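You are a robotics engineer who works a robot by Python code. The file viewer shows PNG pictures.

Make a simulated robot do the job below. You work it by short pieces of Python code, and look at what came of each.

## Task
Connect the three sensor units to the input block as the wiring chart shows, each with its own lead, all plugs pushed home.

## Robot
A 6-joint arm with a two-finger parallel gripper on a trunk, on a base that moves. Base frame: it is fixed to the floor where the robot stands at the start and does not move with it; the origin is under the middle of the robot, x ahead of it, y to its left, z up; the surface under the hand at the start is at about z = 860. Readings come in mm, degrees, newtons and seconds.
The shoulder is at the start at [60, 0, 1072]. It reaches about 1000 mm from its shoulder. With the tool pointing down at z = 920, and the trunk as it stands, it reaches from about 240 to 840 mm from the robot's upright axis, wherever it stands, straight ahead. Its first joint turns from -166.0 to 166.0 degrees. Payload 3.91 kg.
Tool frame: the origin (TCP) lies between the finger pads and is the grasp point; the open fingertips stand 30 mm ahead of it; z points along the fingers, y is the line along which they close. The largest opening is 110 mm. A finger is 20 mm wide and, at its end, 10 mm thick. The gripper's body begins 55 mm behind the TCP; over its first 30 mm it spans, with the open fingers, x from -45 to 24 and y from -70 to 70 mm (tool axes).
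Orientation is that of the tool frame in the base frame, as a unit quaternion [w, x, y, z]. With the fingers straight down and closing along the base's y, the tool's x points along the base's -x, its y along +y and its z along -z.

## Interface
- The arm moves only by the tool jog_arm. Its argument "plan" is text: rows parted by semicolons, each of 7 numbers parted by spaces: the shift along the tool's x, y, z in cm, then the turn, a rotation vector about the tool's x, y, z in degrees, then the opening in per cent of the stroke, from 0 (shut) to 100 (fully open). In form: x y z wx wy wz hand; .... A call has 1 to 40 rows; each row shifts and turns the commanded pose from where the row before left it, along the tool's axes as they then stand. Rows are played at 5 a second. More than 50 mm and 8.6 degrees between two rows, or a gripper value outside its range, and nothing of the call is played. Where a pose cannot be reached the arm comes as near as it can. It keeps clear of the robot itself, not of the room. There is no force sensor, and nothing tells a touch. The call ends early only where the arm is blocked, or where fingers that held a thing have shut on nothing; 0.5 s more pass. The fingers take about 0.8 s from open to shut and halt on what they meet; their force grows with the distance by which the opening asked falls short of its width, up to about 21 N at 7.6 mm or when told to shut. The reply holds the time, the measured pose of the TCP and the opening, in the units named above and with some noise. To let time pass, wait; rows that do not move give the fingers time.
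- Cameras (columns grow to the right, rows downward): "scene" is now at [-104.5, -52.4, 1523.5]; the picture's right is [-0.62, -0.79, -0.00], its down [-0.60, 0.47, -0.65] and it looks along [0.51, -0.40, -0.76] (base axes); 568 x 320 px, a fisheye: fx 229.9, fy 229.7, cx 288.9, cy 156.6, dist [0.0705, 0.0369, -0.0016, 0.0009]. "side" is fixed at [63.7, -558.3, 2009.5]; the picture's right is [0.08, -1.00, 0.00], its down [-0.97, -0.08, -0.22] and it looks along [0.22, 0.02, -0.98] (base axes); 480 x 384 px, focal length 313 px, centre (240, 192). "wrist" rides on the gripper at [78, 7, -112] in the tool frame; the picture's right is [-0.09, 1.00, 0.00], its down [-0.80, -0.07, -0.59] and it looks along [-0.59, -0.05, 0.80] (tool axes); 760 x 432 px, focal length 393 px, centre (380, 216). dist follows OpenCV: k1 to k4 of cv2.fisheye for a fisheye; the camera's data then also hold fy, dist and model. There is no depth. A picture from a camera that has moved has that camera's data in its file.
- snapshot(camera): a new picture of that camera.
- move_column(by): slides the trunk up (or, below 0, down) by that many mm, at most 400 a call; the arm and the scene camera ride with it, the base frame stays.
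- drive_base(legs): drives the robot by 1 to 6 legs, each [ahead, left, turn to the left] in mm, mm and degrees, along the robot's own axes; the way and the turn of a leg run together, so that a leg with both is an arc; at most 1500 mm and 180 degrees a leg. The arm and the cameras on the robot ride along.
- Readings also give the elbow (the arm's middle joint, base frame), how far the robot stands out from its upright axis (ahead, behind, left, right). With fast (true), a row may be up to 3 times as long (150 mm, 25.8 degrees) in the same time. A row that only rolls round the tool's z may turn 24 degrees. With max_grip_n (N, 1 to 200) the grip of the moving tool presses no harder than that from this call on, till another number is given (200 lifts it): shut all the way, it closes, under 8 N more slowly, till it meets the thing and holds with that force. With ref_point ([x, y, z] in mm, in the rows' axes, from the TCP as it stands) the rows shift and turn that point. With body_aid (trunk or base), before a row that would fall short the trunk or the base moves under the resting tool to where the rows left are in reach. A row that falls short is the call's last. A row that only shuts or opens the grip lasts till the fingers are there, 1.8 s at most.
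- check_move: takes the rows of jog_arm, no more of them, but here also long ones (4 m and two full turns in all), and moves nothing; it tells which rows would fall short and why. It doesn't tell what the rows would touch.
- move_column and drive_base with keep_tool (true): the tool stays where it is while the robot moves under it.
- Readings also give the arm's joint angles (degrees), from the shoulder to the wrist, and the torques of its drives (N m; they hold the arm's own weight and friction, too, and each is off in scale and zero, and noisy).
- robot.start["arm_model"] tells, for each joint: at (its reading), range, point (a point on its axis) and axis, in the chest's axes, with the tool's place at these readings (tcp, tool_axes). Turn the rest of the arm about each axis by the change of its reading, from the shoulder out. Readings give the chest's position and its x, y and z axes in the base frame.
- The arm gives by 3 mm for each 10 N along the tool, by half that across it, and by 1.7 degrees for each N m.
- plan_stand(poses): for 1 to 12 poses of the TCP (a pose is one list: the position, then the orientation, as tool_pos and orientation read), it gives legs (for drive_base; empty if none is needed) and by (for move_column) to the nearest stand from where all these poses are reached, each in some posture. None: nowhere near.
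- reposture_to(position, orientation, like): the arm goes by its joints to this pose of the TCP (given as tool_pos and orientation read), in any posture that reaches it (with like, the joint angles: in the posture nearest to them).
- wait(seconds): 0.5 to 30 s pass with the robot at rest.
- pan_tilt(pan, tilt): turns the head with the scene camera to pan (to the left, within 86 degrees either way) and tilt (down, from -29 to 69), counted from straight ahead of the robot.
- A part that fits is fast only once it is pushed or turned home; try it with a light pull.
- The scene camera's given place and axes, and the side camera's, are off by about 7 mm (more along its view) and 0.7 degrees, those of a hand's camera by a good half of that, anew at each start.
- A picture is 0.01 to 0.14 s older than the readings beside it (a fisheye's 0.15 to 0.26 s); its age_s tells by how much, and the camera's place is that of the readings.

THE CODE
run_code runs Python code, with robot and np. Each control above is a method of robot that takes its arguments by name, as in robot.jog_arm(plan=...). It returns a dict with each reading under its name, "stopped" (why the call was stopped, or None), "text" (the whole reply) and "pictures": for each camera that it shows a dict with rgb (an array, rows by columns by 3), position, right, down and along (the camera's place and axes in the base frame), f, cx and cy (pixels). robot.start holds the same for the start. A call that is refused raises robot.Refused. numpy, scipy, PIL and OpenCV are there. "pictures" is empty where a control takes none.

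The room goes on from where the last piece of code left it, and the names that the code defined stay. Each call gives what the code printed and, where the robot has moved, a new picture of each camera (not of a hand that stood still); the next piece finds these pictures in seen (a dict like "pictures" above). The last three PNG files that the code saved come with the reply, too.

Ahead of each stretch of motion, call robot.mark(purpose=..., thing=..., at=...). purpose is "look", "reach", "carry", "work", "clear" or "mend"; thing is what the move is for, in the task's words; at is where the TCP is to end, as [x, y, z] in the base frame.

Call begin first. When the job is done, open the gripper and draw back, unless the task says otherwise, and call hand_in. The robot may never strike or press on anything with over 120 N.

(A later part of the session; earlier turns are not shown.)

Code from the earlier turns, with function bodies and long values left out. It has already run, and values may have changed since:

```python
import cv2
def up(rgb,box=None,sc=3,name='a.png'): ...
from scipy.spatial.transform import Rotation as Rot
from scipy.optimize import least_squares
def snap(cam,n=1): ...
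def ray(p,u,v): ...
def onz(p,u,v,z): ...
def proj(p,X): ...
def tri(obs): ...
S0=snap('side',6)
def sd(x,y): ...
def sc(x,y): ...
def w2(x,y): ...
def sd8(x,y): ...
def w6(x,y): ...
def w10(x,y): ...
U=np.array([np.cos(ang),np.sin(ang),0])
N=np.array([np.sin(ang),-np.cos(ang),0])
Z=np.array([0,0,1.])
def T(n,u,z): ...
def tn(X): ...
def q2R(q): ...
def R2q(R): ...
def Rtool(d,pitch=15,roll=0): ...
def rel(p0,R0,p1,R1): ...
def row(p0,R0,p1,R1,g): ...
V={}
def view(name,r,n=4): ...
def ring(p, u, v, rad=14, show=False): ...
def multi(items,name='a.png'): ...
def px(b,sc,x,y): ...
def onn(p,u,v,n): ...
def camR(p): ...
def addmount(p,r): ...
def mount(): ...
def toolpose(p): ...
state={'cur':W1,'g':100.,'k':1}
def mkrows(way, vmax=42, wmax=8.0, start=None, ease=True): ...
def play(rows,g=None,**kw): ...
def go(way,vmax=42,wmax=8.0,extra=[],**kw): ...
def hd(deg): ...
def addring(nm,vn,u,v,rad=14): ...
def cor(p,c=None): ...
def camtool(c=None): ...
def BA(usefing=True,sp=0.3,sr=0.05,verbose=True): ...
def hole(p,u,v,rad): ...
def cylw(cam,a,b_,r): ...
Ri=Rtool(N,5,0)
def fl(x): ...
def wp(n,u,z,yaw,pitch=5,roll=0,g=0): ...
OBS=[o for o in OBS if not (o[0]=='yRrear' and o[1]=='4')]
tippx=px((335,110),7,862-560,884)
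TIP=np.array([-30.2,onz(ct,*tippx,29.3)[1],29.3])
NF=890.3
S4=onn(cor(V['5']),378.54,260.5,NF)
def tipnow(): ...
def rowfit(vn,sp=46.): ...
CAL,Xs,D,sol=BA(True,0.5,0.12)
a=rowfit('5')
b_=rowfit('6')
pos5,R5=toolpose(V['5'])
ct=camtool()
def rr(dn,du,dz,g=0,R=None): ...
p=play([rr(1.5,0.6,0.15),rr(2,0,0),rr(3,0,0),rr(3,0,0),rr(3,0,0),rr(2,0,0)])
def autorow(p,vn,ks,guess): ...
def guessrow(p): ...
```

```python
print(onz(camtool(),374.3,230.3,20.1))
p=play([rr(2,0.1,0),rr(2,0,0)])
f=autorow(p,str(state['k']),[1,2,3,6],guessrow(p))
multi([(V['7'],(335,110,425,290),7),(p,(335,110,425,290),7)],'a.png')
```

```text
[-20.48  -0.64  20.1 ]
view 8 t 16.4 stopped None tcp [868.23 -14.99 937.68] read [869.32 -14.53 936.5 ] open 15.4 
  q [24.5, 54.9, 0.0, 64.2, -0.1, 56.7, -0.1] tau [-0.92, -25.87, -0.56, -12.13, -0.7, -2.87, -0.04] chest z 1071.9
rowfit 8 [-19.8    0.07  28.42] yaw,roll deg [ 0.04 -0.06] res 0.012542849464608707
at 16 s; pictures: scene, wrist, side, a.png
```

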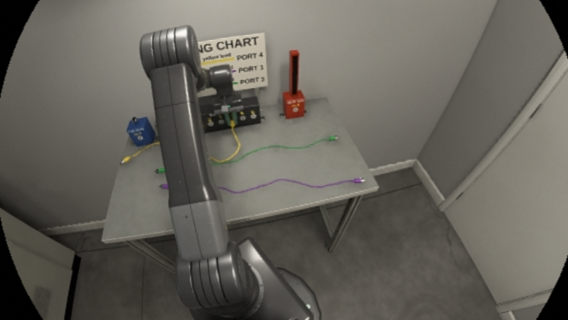

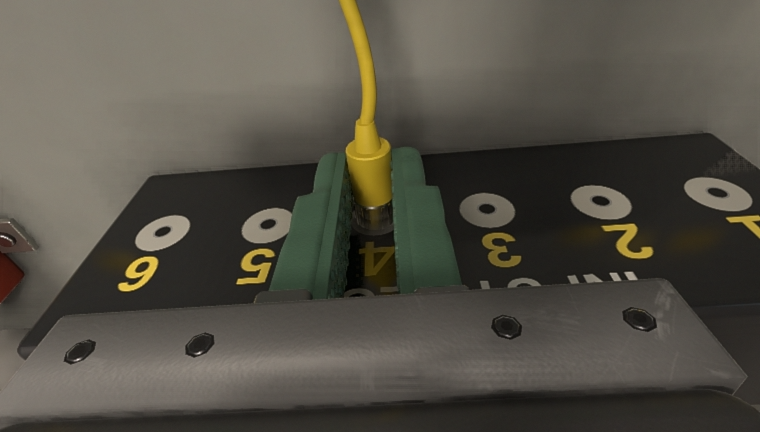

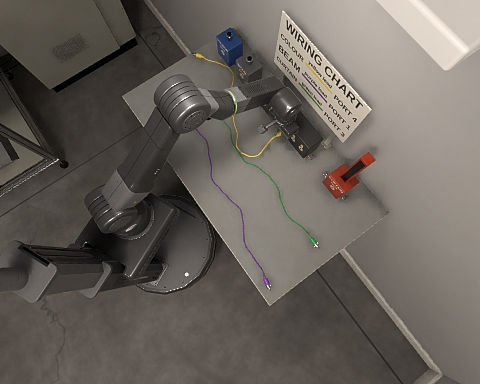

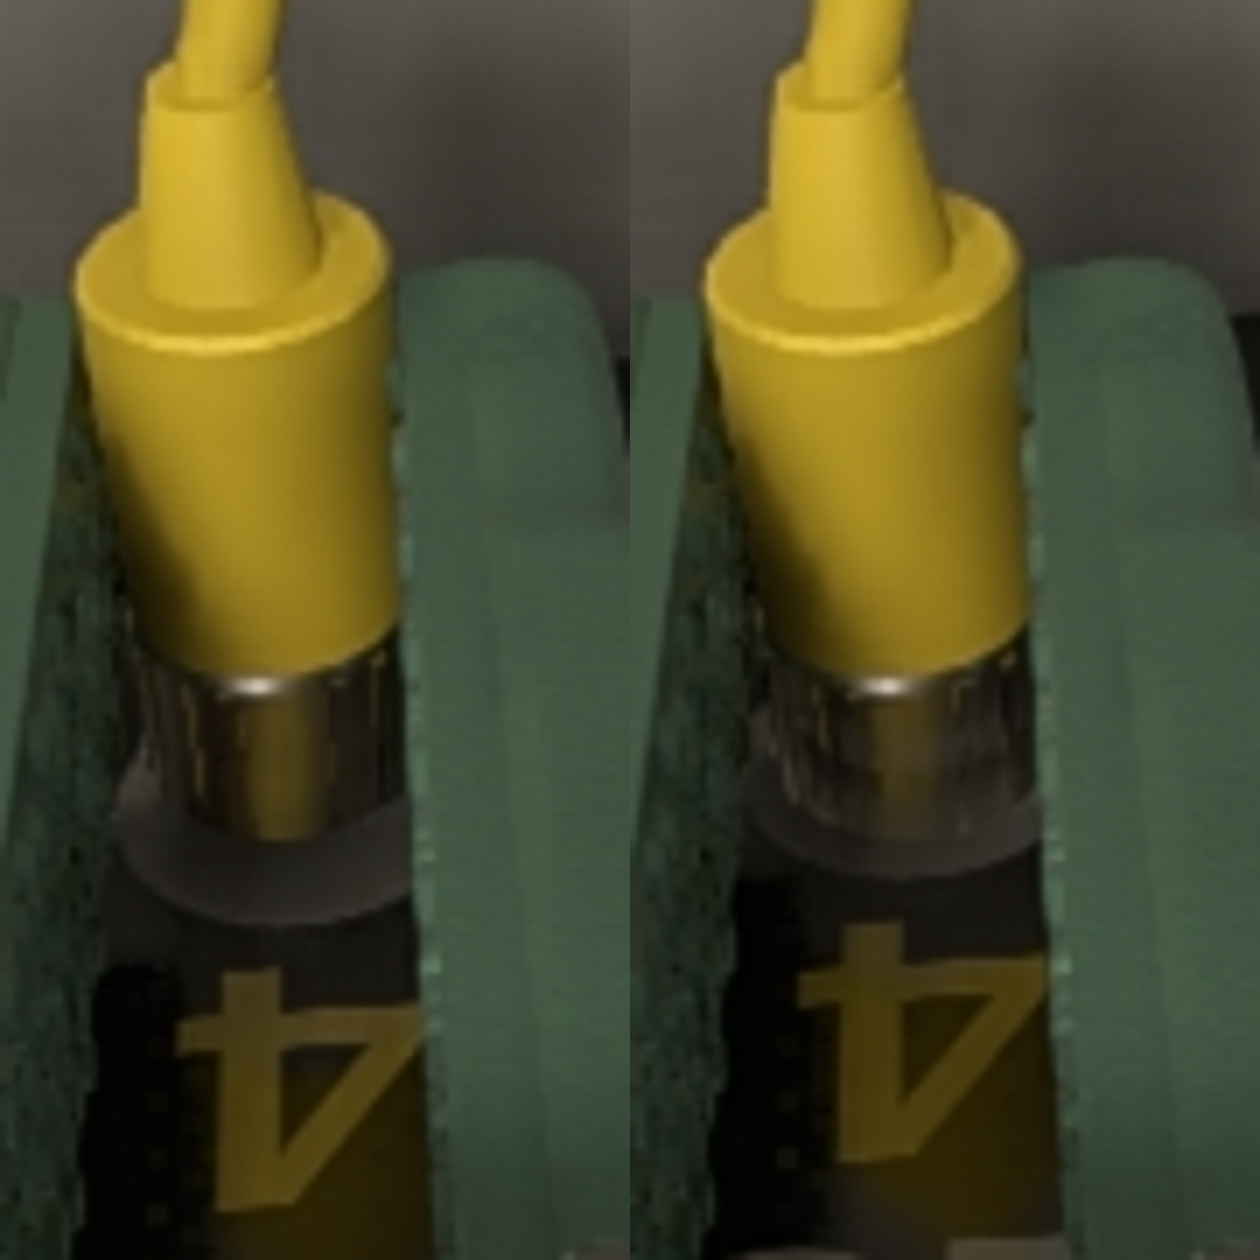

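```python
p=play([rr(2.5,0,0)])
f=autorow(p,str(state['k']),[1,2,3,6],guessrow(p))
multi([(V['8'],(335,110,425,290),7),(p,(335,110,425,290),7)],'a.png')
```

```text
view 9 t 16.8 stopped None tcp [868.79 -14.33 936.82] read [869.39 -14.59 936.6 ] open 15.4 
  q [24.6, 55.1, 0.0, 63.8, 0.0, 57.2, -0.2] tau [-1.2, -26.67, -0.55, -14.69, -0.9, -4.41, -0.06] chest z 1071.9
rowfit 9 [-19.72   0.1   28.38] yaw,roll deg [0.02 0.01] res 0.016772777729528343
at 17 s; pictures: scene, wrist, side, a.png
```

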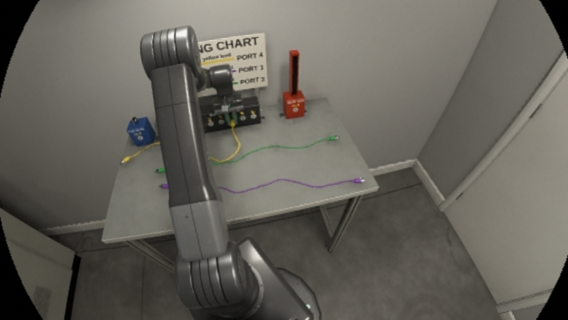

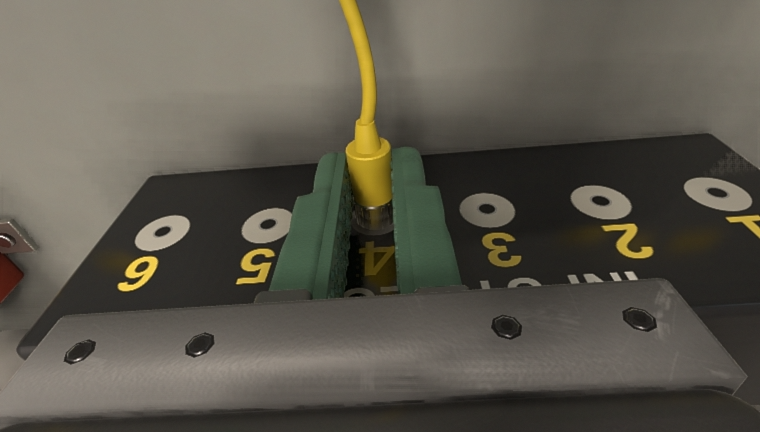

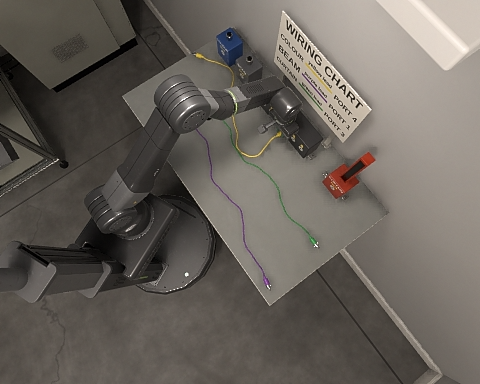

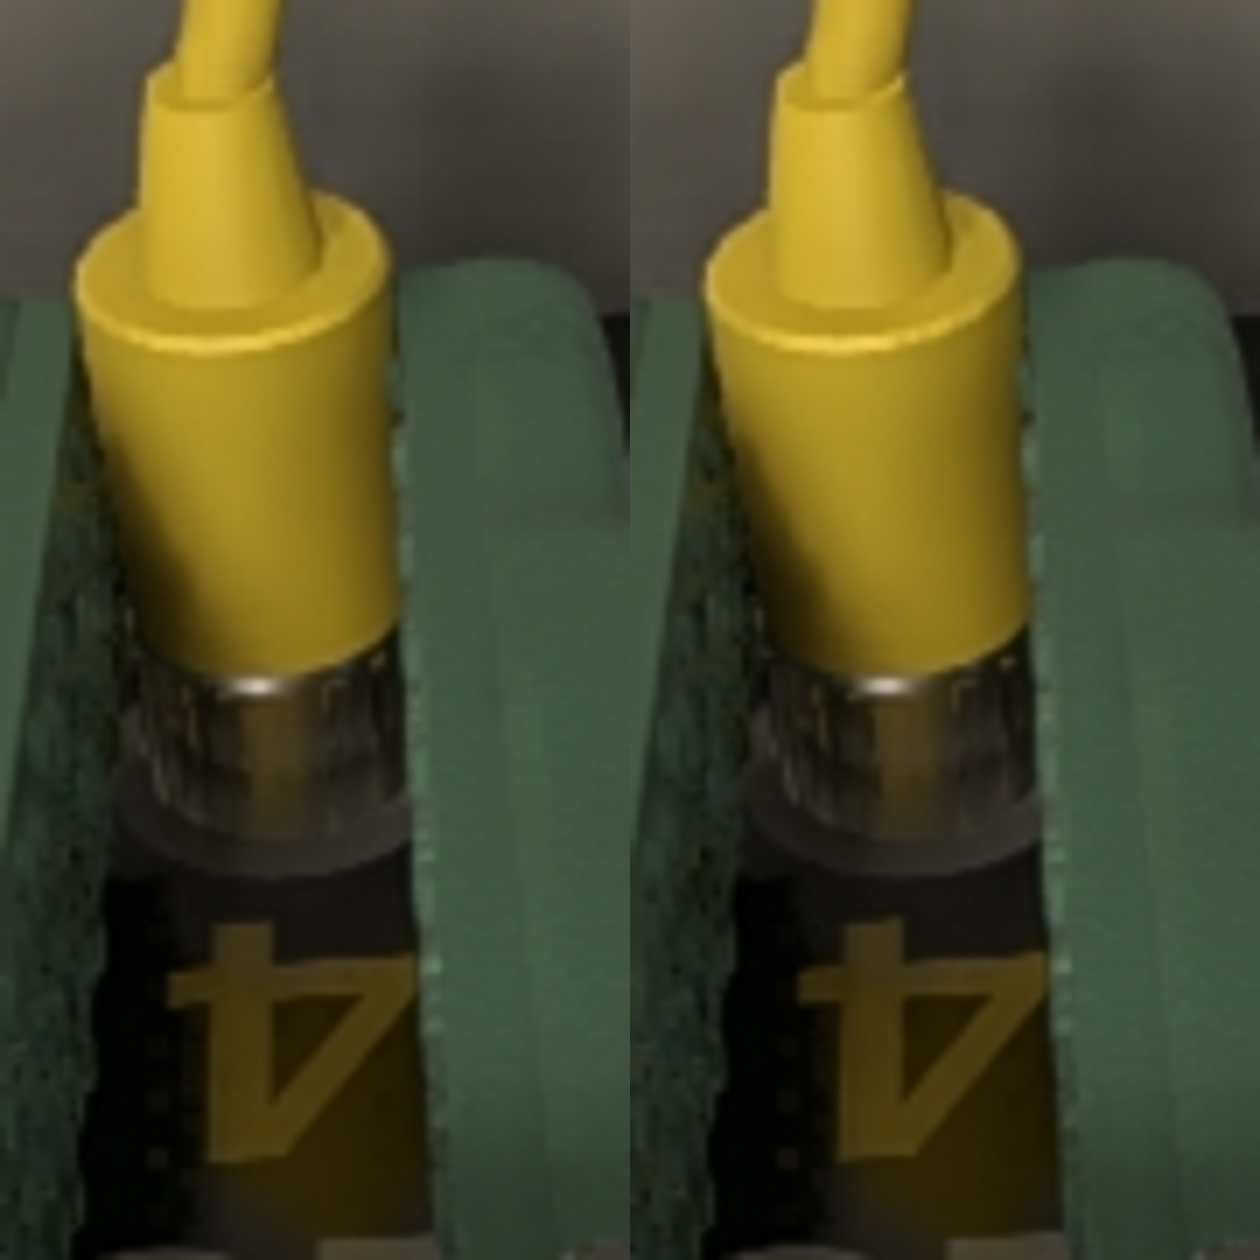

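```python
p=play([rr(-5,0,0),rr(-3,0,0),rr(-1.8,0,0)])
f=autorow(p,str(state['k']),[1,2,3,6],guessrow(p))
multi([(V['9'],(335,110,425,290),7),(p,(335,110,425,290),7)],'a.png')
S=snap('side',6);C=snap('scene',6)
multi([(S,(170,20,300,170),7),(C,(105,105,195,205),7)],'b.png')
```

```text
view 10 t 17.6 stopped None tcp [869.05 -13.63 936.42] read [868.89 -14.56 936.  ] open 15.4 
  q [24.6, 54.3, 0.0, 65.4, 0.0, 55.2, -0.2] tau [-1.02, -24.25, -0.54, -5.1, -0.4, 0.73, 0.02] chest z 1070.7
rowfit 10 [-19.73   0.2   28.21] yaw,roll deg [-0.04  0.01] res 0.012930871342291539
at 18 s; pictures: scene, wrist, side, a.png, b.png
```

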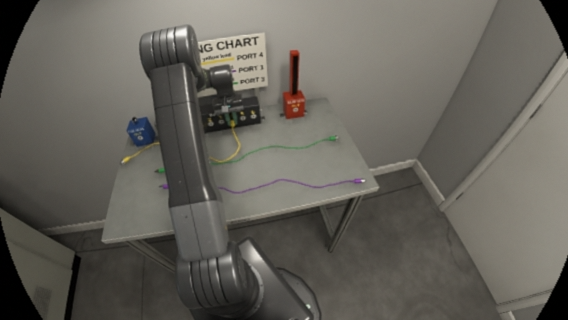

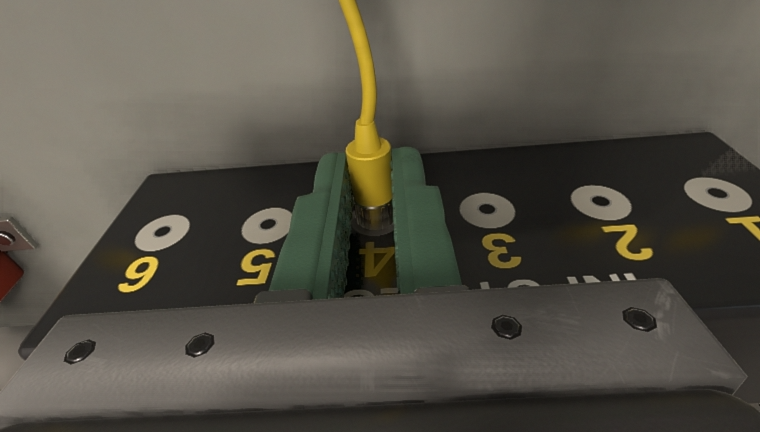

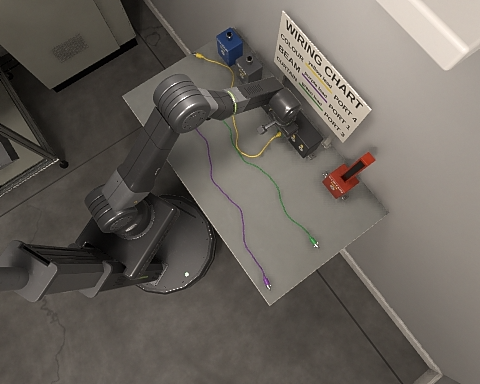

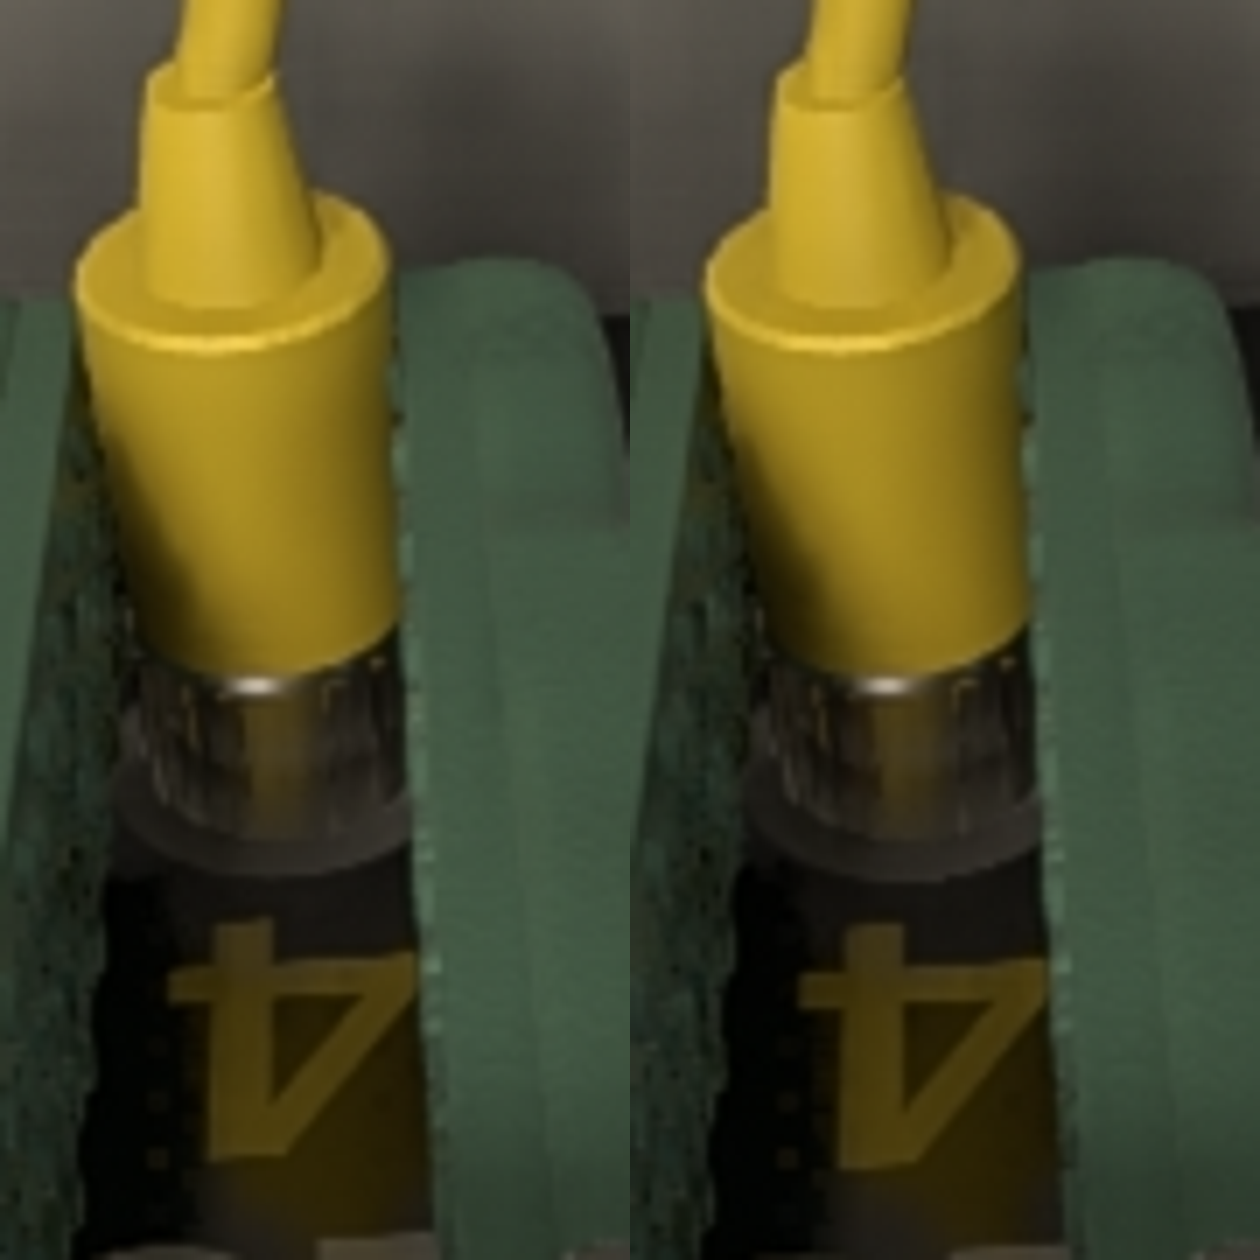

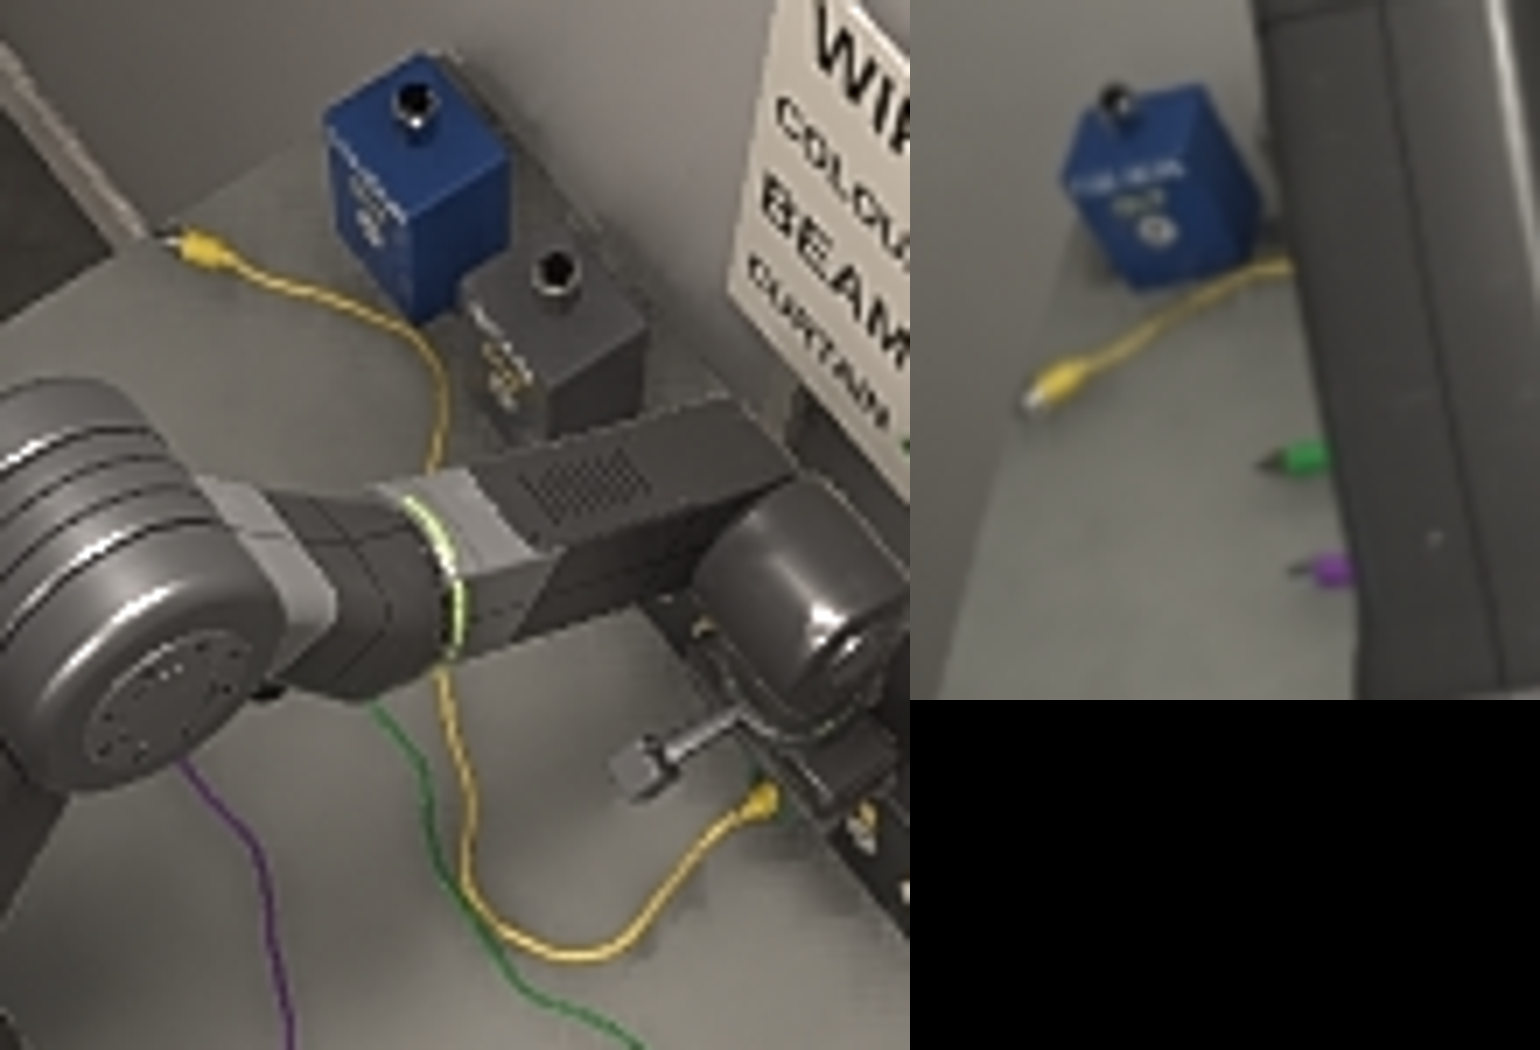

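```python
CAL,Xs,D,sol=BA(True,0.5,0.12)
for k in ['5','6','7','8','9','10']:
    pos,R=toolpose(V[k]);print(k,np.degrees(Rot.from_matrix(Ri.T@R).as_rotvec()),np.degrees(Rot.from_matrix(Ri.T@q2R(V[k]['r']['orientation'])).as_rotvec()))
print(mount()[0])
SL=[(Xs['P1'],sd8(512,745)),(Xs['P3'],sd8(626,887)),(Xs['P4'],sd8(686,960)),(Xs['P5'],sd8(745,1033)),(Xs['P6'],sd8(808,1107)),(Xs['CUR'],sd(812,936)),
 (T(830,-267.5,868),sd(710,970)),(T(723.3,-404.5,868),sd(713,1203)),(T(635,262,868),sd(102,582))]
s_=least_squares(lambda c:np.r_[np.concatenate([(proj(cor(S0,c),x)-o[1:])/0.4 for x,o in SL]),c[:3]/8,c[3:]/0.7],np.zeros(6));CS=s_.x;print(CS,s_.fun)
Sc=cor(S0,CS)
for nm,x,y in [('tip',163,240),('bar',200,249),('boot',235,262)]: print(nm,tn(onz(Sc,*px((170,20),7,x,y),868)))
print('edge',tn(onz(Sc,*px((170,20),7,140,243),860)))
for nm,o in [('COL',sd8(183,342)),('BEAM',sd8(336,528))]: print(nm,tn(onn(Sc,*o[1:],890.5)))
for nm,o in [('gL',sd(167,502)),('pR',sd(481,1405)),('tabFR',sd(499,1526))]: print(nm,tn(onz(Sc,*o[1:],868)))
print('knob',tn(onn(Sc,*sd8(236,193)[1:],925)))
```

```text
cal [ 2.23 -2.59  5.39  0.49  0.41 -0.05  1.04  9.96] sd [0.31 0.31 0.65 0.11 0.1  0.09 0.17 0.11] chi2 65.51921234990726 dof 104
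   CUR [ 890.43 -291.21  909.79] [0.39 0.98 0.93]
   P1 [890.79 123.42 910.05] [0.69 0.52 0.85]
   P2 [890.76  77.46 910.01] [0.81 0.52 0.97]
   P3 [890.78  31.51 909.94] [0.63 0.56 0.94]
   P4 [890.49 -14.51 910.1 ] [0.44 0.57 0.83]
   P5 [890.55 -60.46 910.  ] [0.68 0.71 1.06]
   P6 [ 890.49 -106.4   910.08] [0.3  0.56 0.73]
   blkBR [ 891.82 -134.32  862.5 ] [1.65 2.69 3.21]
   gRboot [ 724.73 -385.43  865.14] [1.16 3.06 4.4 ]
   gRrear [ 723.15 -393.36  868.43] [1.19 3.01 4.24]
   pLboot [633.03 242.31 868.22] [2.27 0.87 2.94]
   pLrear [634.67 251.13 868.74] [2.33 0.89 2.96]
   redBR [ 891.55 -331.72  863.21] [1.29 7.54 8.18]
   screw [ 925.74 -236.64  866.19] [0.43 0.94 1.15]
   tabc [ 913.32 -226.66  865.42] [0.73 2.09 3.24]
   yRboot [ 829.6  -245.67  868.81] [0.48 0.79 1.64]
   yRrear [ 829.9  -256.37  867.87] [0.44 0.74 1.35]
   yRtip [ 829.19 -299.26  869.07] [0.53 0.84 1.27]
5 [ 0.07 -0.39  0.  ] [ 0.03 -0.44  0.08]
6 [0.02 0.27 0.02] [-0.    0.33 -0.07]
7 [-0.07  1.02 -0.07] [0.03 0.95 0.04]
8 [0.1  0.85 0.11] [0.13 0.9  0.03]
9 [0.04 1.14 0.1 ] [-0.12  1.15  0.3 ]
10 [ 0.03 -0.08  0.  ] [ 0.    0.08 -0.07]
[  78.22    6.89 -110.64]
[-4.38 -0.04 -4.7   0.16  0.01 -0.24] [-0.11 -0.7   0.17 -0.49 -0.35 -0.48 -0.17 -0.22 -1.03  0.03 -1.04  0.51  0.78  0.43  0.8   0.58  0.91  0.28 -0.55 -0.   -0.59  0.23  0.01 -0.35]
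tip [800.19 490.68 868.  ]
bar [814.7  472.73 868.  ]
boot [826.7  453.28 868.  ]
edge [790.19 502.63 860.  ]
COL [890.5 400.8 905. ]
BEAM [890.5  268.43 908.24]
gL [715.44 290.95 868.  ]
pR [ 501.38 -418.03  868.  ]
tabFR [ 463.06 -490.21  868.  ]
knob [925.   398.55 988.48]
at 18 s; pictures: none, as the robot has not moved
```

```python
S4=T(890.6,-14.5,910.05)
Rcm=Ri@Rot.from_rotvec(np.radians([0,0.22,0])).as_matrix()
state['cmd']=(S4-Rcm@np.array([-19.73,0.15,28.3])-1.8*N,Rcm)
def adv(cmd,rows):
    a,A=cmd
    for r_ in rows:
        v=np.array(r_.split(),float);a=a+A@v[:3]*10;A=A@Rot.from_rotvec(np.radians(v[3:6])).as_matrix()
    return a,A
def play(rows,pic=True,**kw):
    r=robot.jog_arm(plan='; '.join(rows),**kw)
    state['g']=float(rows[-1].split()[-1]);state['cmd']=adv(state['cmd'],rows)
    if r['stopped']: print('STOPPED',r['text'])
    state['k']+=1;p=view(str(state['k']),r,4 if pic else 1);addmount(p,r);state['cur']=p
    pos,R=toolpose(p);a,A=state['cmd']
    print('view',state['k'],'t',r['time'],'cmd',tn(a),'cam-cmd',tn(pos-a),'read-cmd',tn(r['tool_pos']-a),'rot',np.degrees(Rot.from_matrix(A.T@R).as_rotvec()),'open',r['opening'],'\n  q',r['joint angles'],'tau',r['joint torques'])
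    p['cmd']=state['cmd']
    if r['stopped']: raise RuntimeError('stopped')
    return p
def go(way,vmax=42,wmax=8.0,extra=[],pre=[],**kw):
    st=adv(state['cmd'],pre);g0=state['g']
    if pre: state['g']=float(pre[-1].split()[-1])
    rows,g=mkrows(way,vmax,wmax,start=st);rows=pre+rows+extra;state['g']=g0
    c=robot.check_move(plan='; '.join(rows))['text']
    if 'every row is in reach' not in c: raise RuntimeError(c)
    return play(rows,**kw)
def above(n,u,yaw,h,g=28,pitch=5,roll=0):
    R=Rtool(hd(yaw),pitch,roll);return (T(n,u,868)-R[:,2]*(25+h),R,g)
w=above(814.7,472.7,125,50)
robot.mark(purpose='reach',thing='yellow lead, other plug',at=fl(above(814.7,472.7,125,0)[0]))
p=go([wp(860,-14,950,0,g=28),wp(825,60,985,15,g=28),wp(800,300,990,78,g=28),wp(815,450,955,120,g=28),w],vmax=46,wmax=8.3,pre=[rr(1,0,0,28)])
up(p['rgb'],(300,40,450,220),7,'a.png')
```

```text
view 11 t 22.8 cmd [818.45 467.34 942.72] cam-cmd [-2.31  0.25  0.29] read-cmd [-1.44  1.54 -0.02] rot [-0.08 -0.15  0.03] open 30.2 
  q [-15.2, 65.7, 0.0, 39.1, 5.3, 74.8, -86.8] tau [0.4, -30.6, -0.52, -8.1, -0.71, -0.06, -0.03]
at 23 s; pictures: scene, wrist, side, a.png
```

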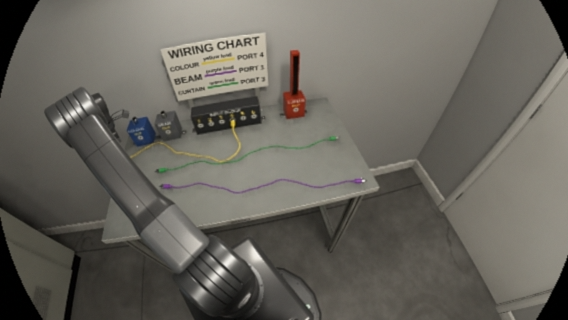

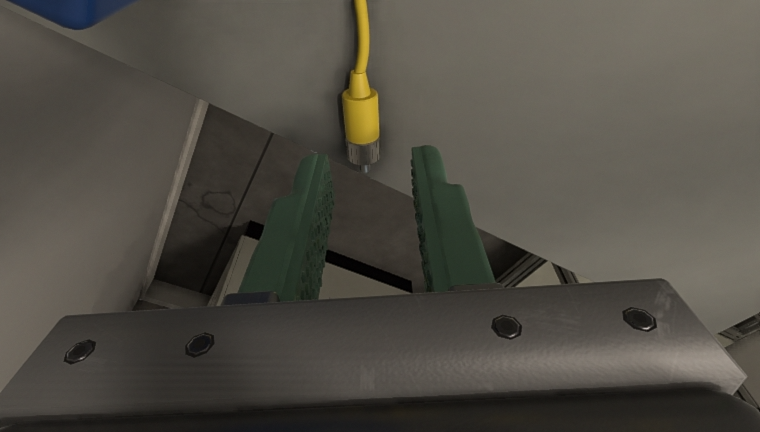

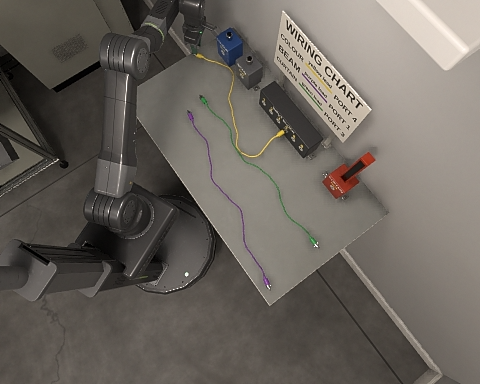

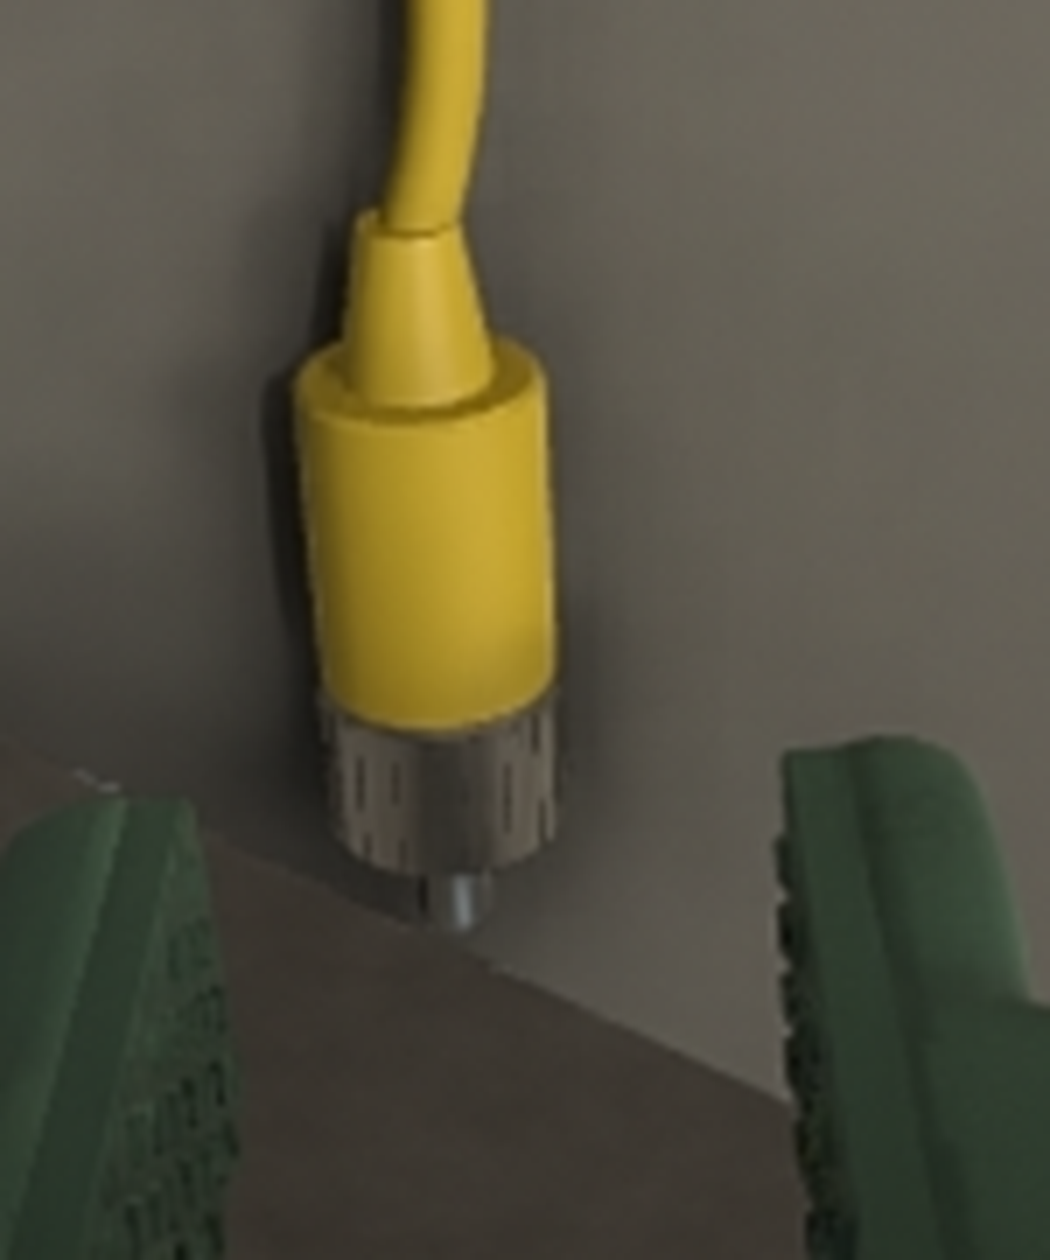

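```python
def camcmd(p):
    a,A=p['cmd'];ct=camtool();q=dict(p);q['position']=a+A@ct['position']
    for k in('right','down','along'):q[k]=A@ct[k]
    return q
def plugfrom(p,rl,rr_,tip):
    c=camcmd(p);rear=onz(c,*(np.array(rl)+rr_)/2,868.1);tp=onz(c,*tip,868.1);d=tp-rear;L=np.linalg.norm(d);d/=L
    yaw=np.degrees(np.arctan2(d@U,d@N));print('rear',tn(rear),'by width',tn(cylw(c,rl,rr_,8.3)),'len',L,'yaw',yaw)
    return rear,d,yaw
def grasp(rear,d,yaw,s_=12.3,zt=25,g=28):
    R=Rtool(hd(yaw),5);p=go([(rear+s_*d-R[:,2]*zt,R,g)],vmax=25,extra=['0 0 0 0 0 0 0']);return p
C11=snap('scene',12)
b=(300,40);p=V['11']
rear,d,yaw=plugfrom(p,px(b,7,295,392),px(b,7,548,370),px(b,7,460,933))
assert abs(yaw-125)<8
p=grasp(rear,d,yaw)
multi([(V['5'],(335,110,415,250),9),(p,(335,110,415,250),9)],'a.png')
multi([(C11,(155,28,275,105),10)],'b.png')
```

```text
rear [827.83 460.95 868.1 ] by width [827.79 461.02 867.89] len 43.67666595769992 yaw 122.23424232142065
view 12 t 24.5 cmd [822.44 469.51 893.01] cam-cmd [ 0.54 -0.05 -0.6 ] read-cmd [ 0.19  0.23 -0.41] rot [-0.34 -0.21  0.04] open 15.1 
  q [-14.9, 69.9, 0.0, 38.6, 5.5, 71.0, -84.7] tau [-0.05, -30.89, -0.57, -7.85, -0.78, -0.05, 0.01]
at 25 s; pictures: scene, wrist, side, a.png, b.png
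```

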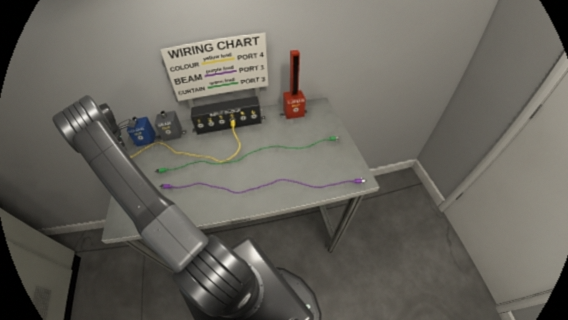

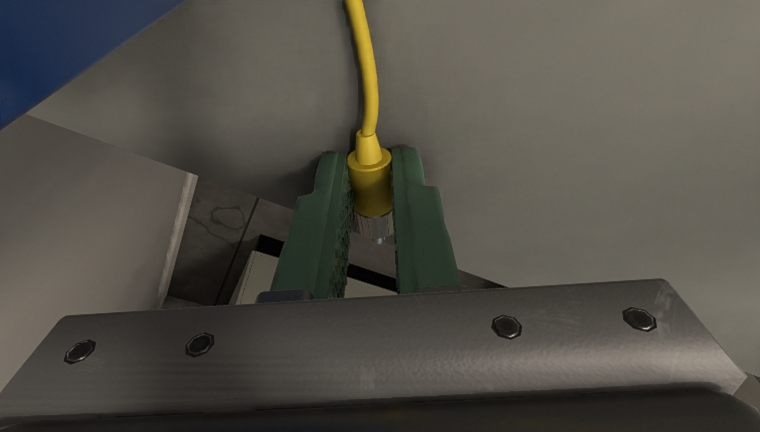

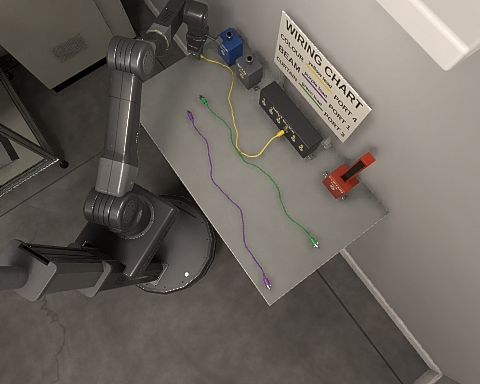

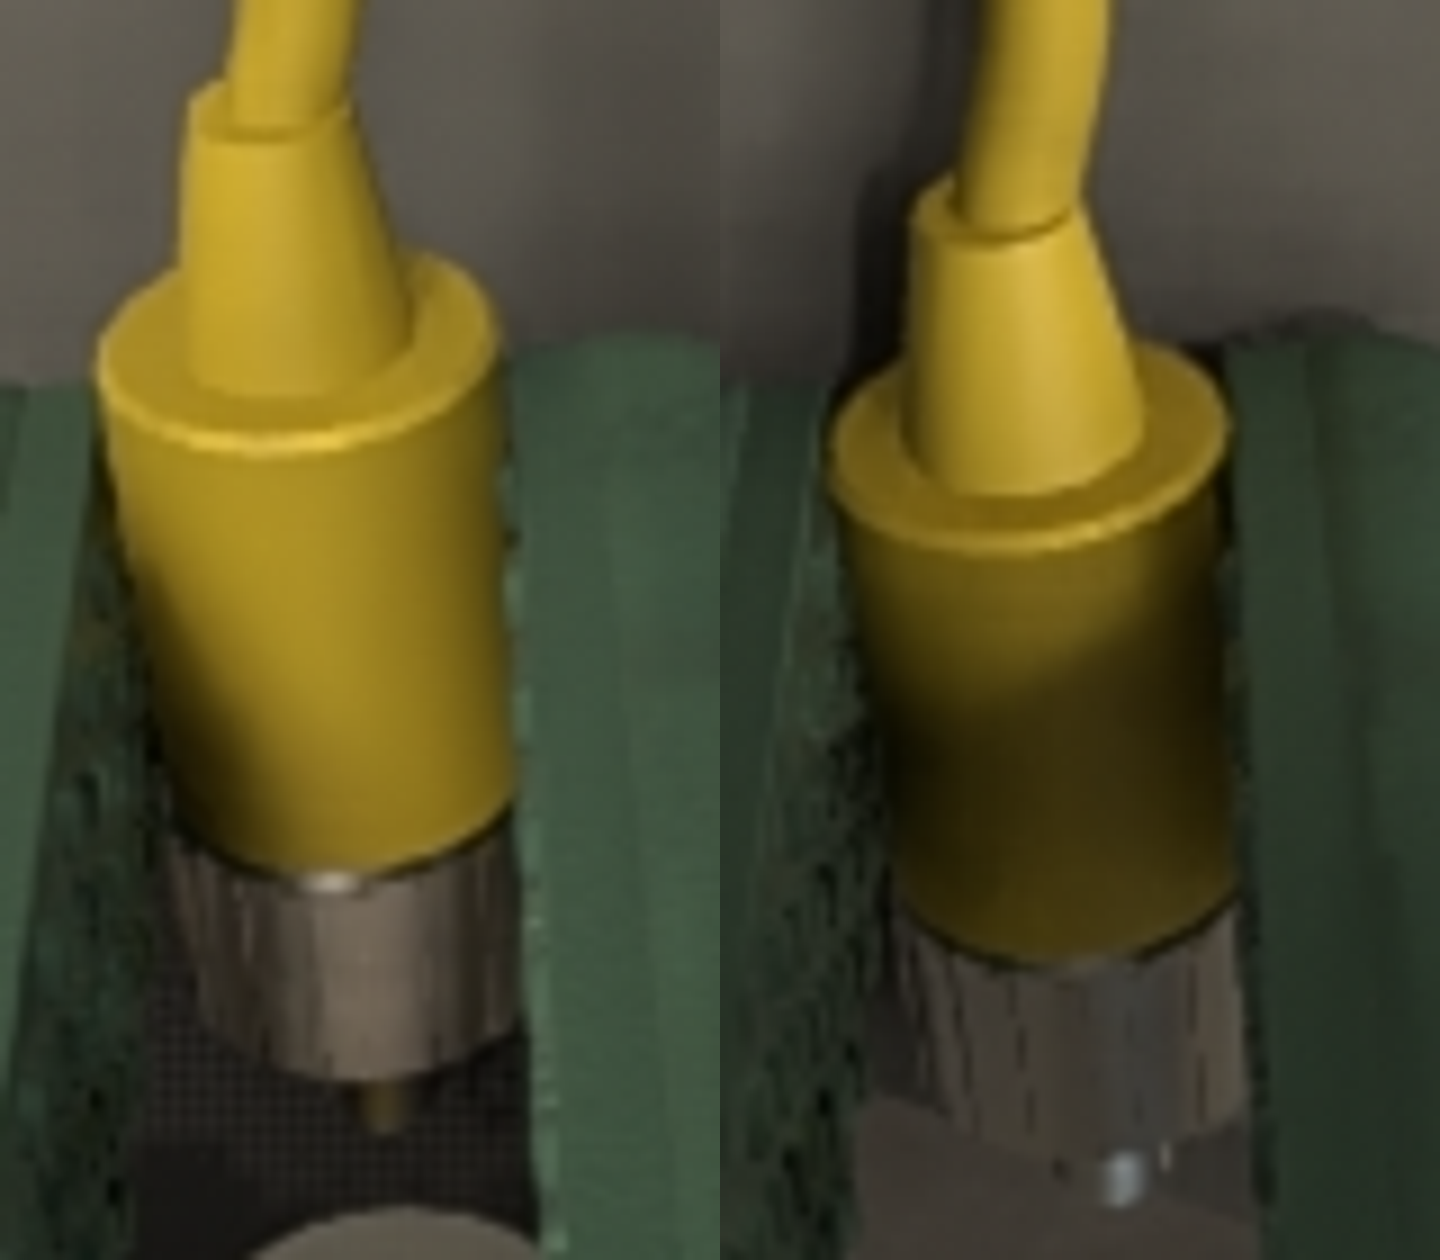

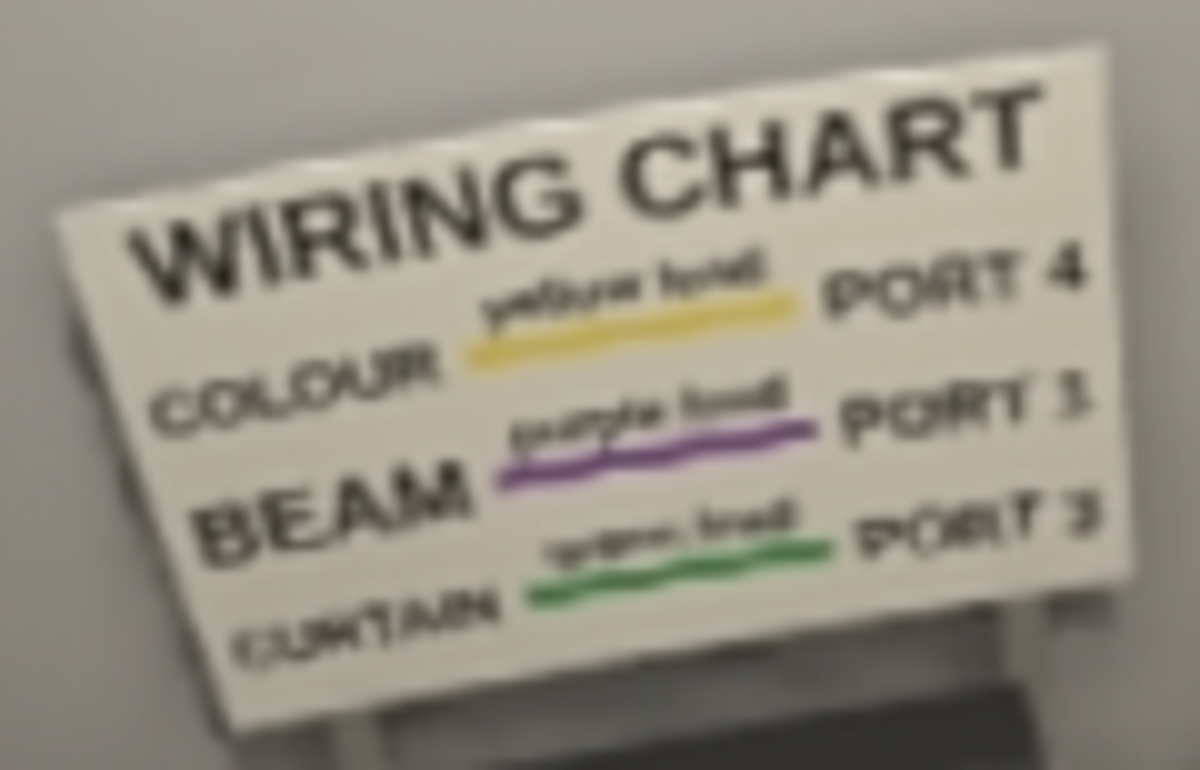

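```python
def meas(p):
    pos,R=toolpose(p);r=p['r'];R2=Rot.from_matrix(np.array([R,q2R(r['orientation'])])).mean().as_matrix()
    return (pos+r['tool_pos'])/2,R2
def camcmd(p):
    a,A=meas(p);ct=camtool();q=dict(p);q['position']=a+A@ct['position']
    for k in('right','down','along'):q[k]=A@ct[k]
    return q
AX=np.array([-np.cos(np.radians(5)),0,np.sin(np.radians(5))]);UPT=np.array([-AX[2],0,AX[0]])
def onplane(cam,uv,P,n):
    o,d=ray(cam,*uv);return o+d*((P-o)@n)/(d@n)
def inhand(p,rl,rr_):
    a,A=meas(p);ct=camtool();z0=(a[2]-868.3)/-A[2,2]
    rear=onplane(ct,(np.array(rl)+rr_)/2,np.array([0,0,z0]),UPT)
    print('z0',z0,'rear',rear,'by width',cylw(ct,rl,rr_,8.3));return rear
b=(335,110)
r1=inhand(V['4'],px(b,9,96,368),px(b,9,501,318));print('rear to face',(np.array([-19.73,.15,28.3])-r1)@AX,(np.array([-19.73,.15,28.3])-r1)@UPT)
r2=inhand(V['12'],px(b,9,830-720,467),px(b,9,1231-720,417))
TIP=r2+43.3*AX;TIP[1]=0.1;print(TIP)
SC=T(890.5,401,910)
robot.mark(purpose='carry',thing='yellow lead plug to the COLOUR unit',at=fl(SC-Ri@TIP))
p=go([wp(812,465,900,116),wp(790,435,925,62),wp(815,404,918,8),(SC-22*N+4*Z-Ri@TIP,Ri,0)],vmax=25,wmax=8)
up(p['rgb'],None,2,'a.png');multi([(V['12'],(335,110,415,290),7),(p,(335,110,415,290),7)],'b.png')
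```

```text
z0 26.42070788589687 rear [13.52  0.21 25.24] by width [12.96  0.14 26.38]
rear to face 33.38830825474282 -0.15255803582387548
z0 24.299557937138154 rear [ 9.98  0.38 23.43] by width [ 9.01  0.25 25.27]
[-33.16   0.1   27.2 ]
view 13 t 28.7 cmd [833.1  400.9  938.21] cam-cmd [-0.06 -0.47  0.22] read-cmd [-0.53 -1.46 -1.11] rot [ 0.1   0.45 -0.18] open 15.1 
  q [-12.3, 61.0, 0.0, 51.5, -3.2, 63.8, 37.8] tau [-0.21, -29.13, -0.55, -7.61, -0.87, -0.11, -0.02]
at 29 s; pictures: scene, wrist, side, a.png, b.png
```

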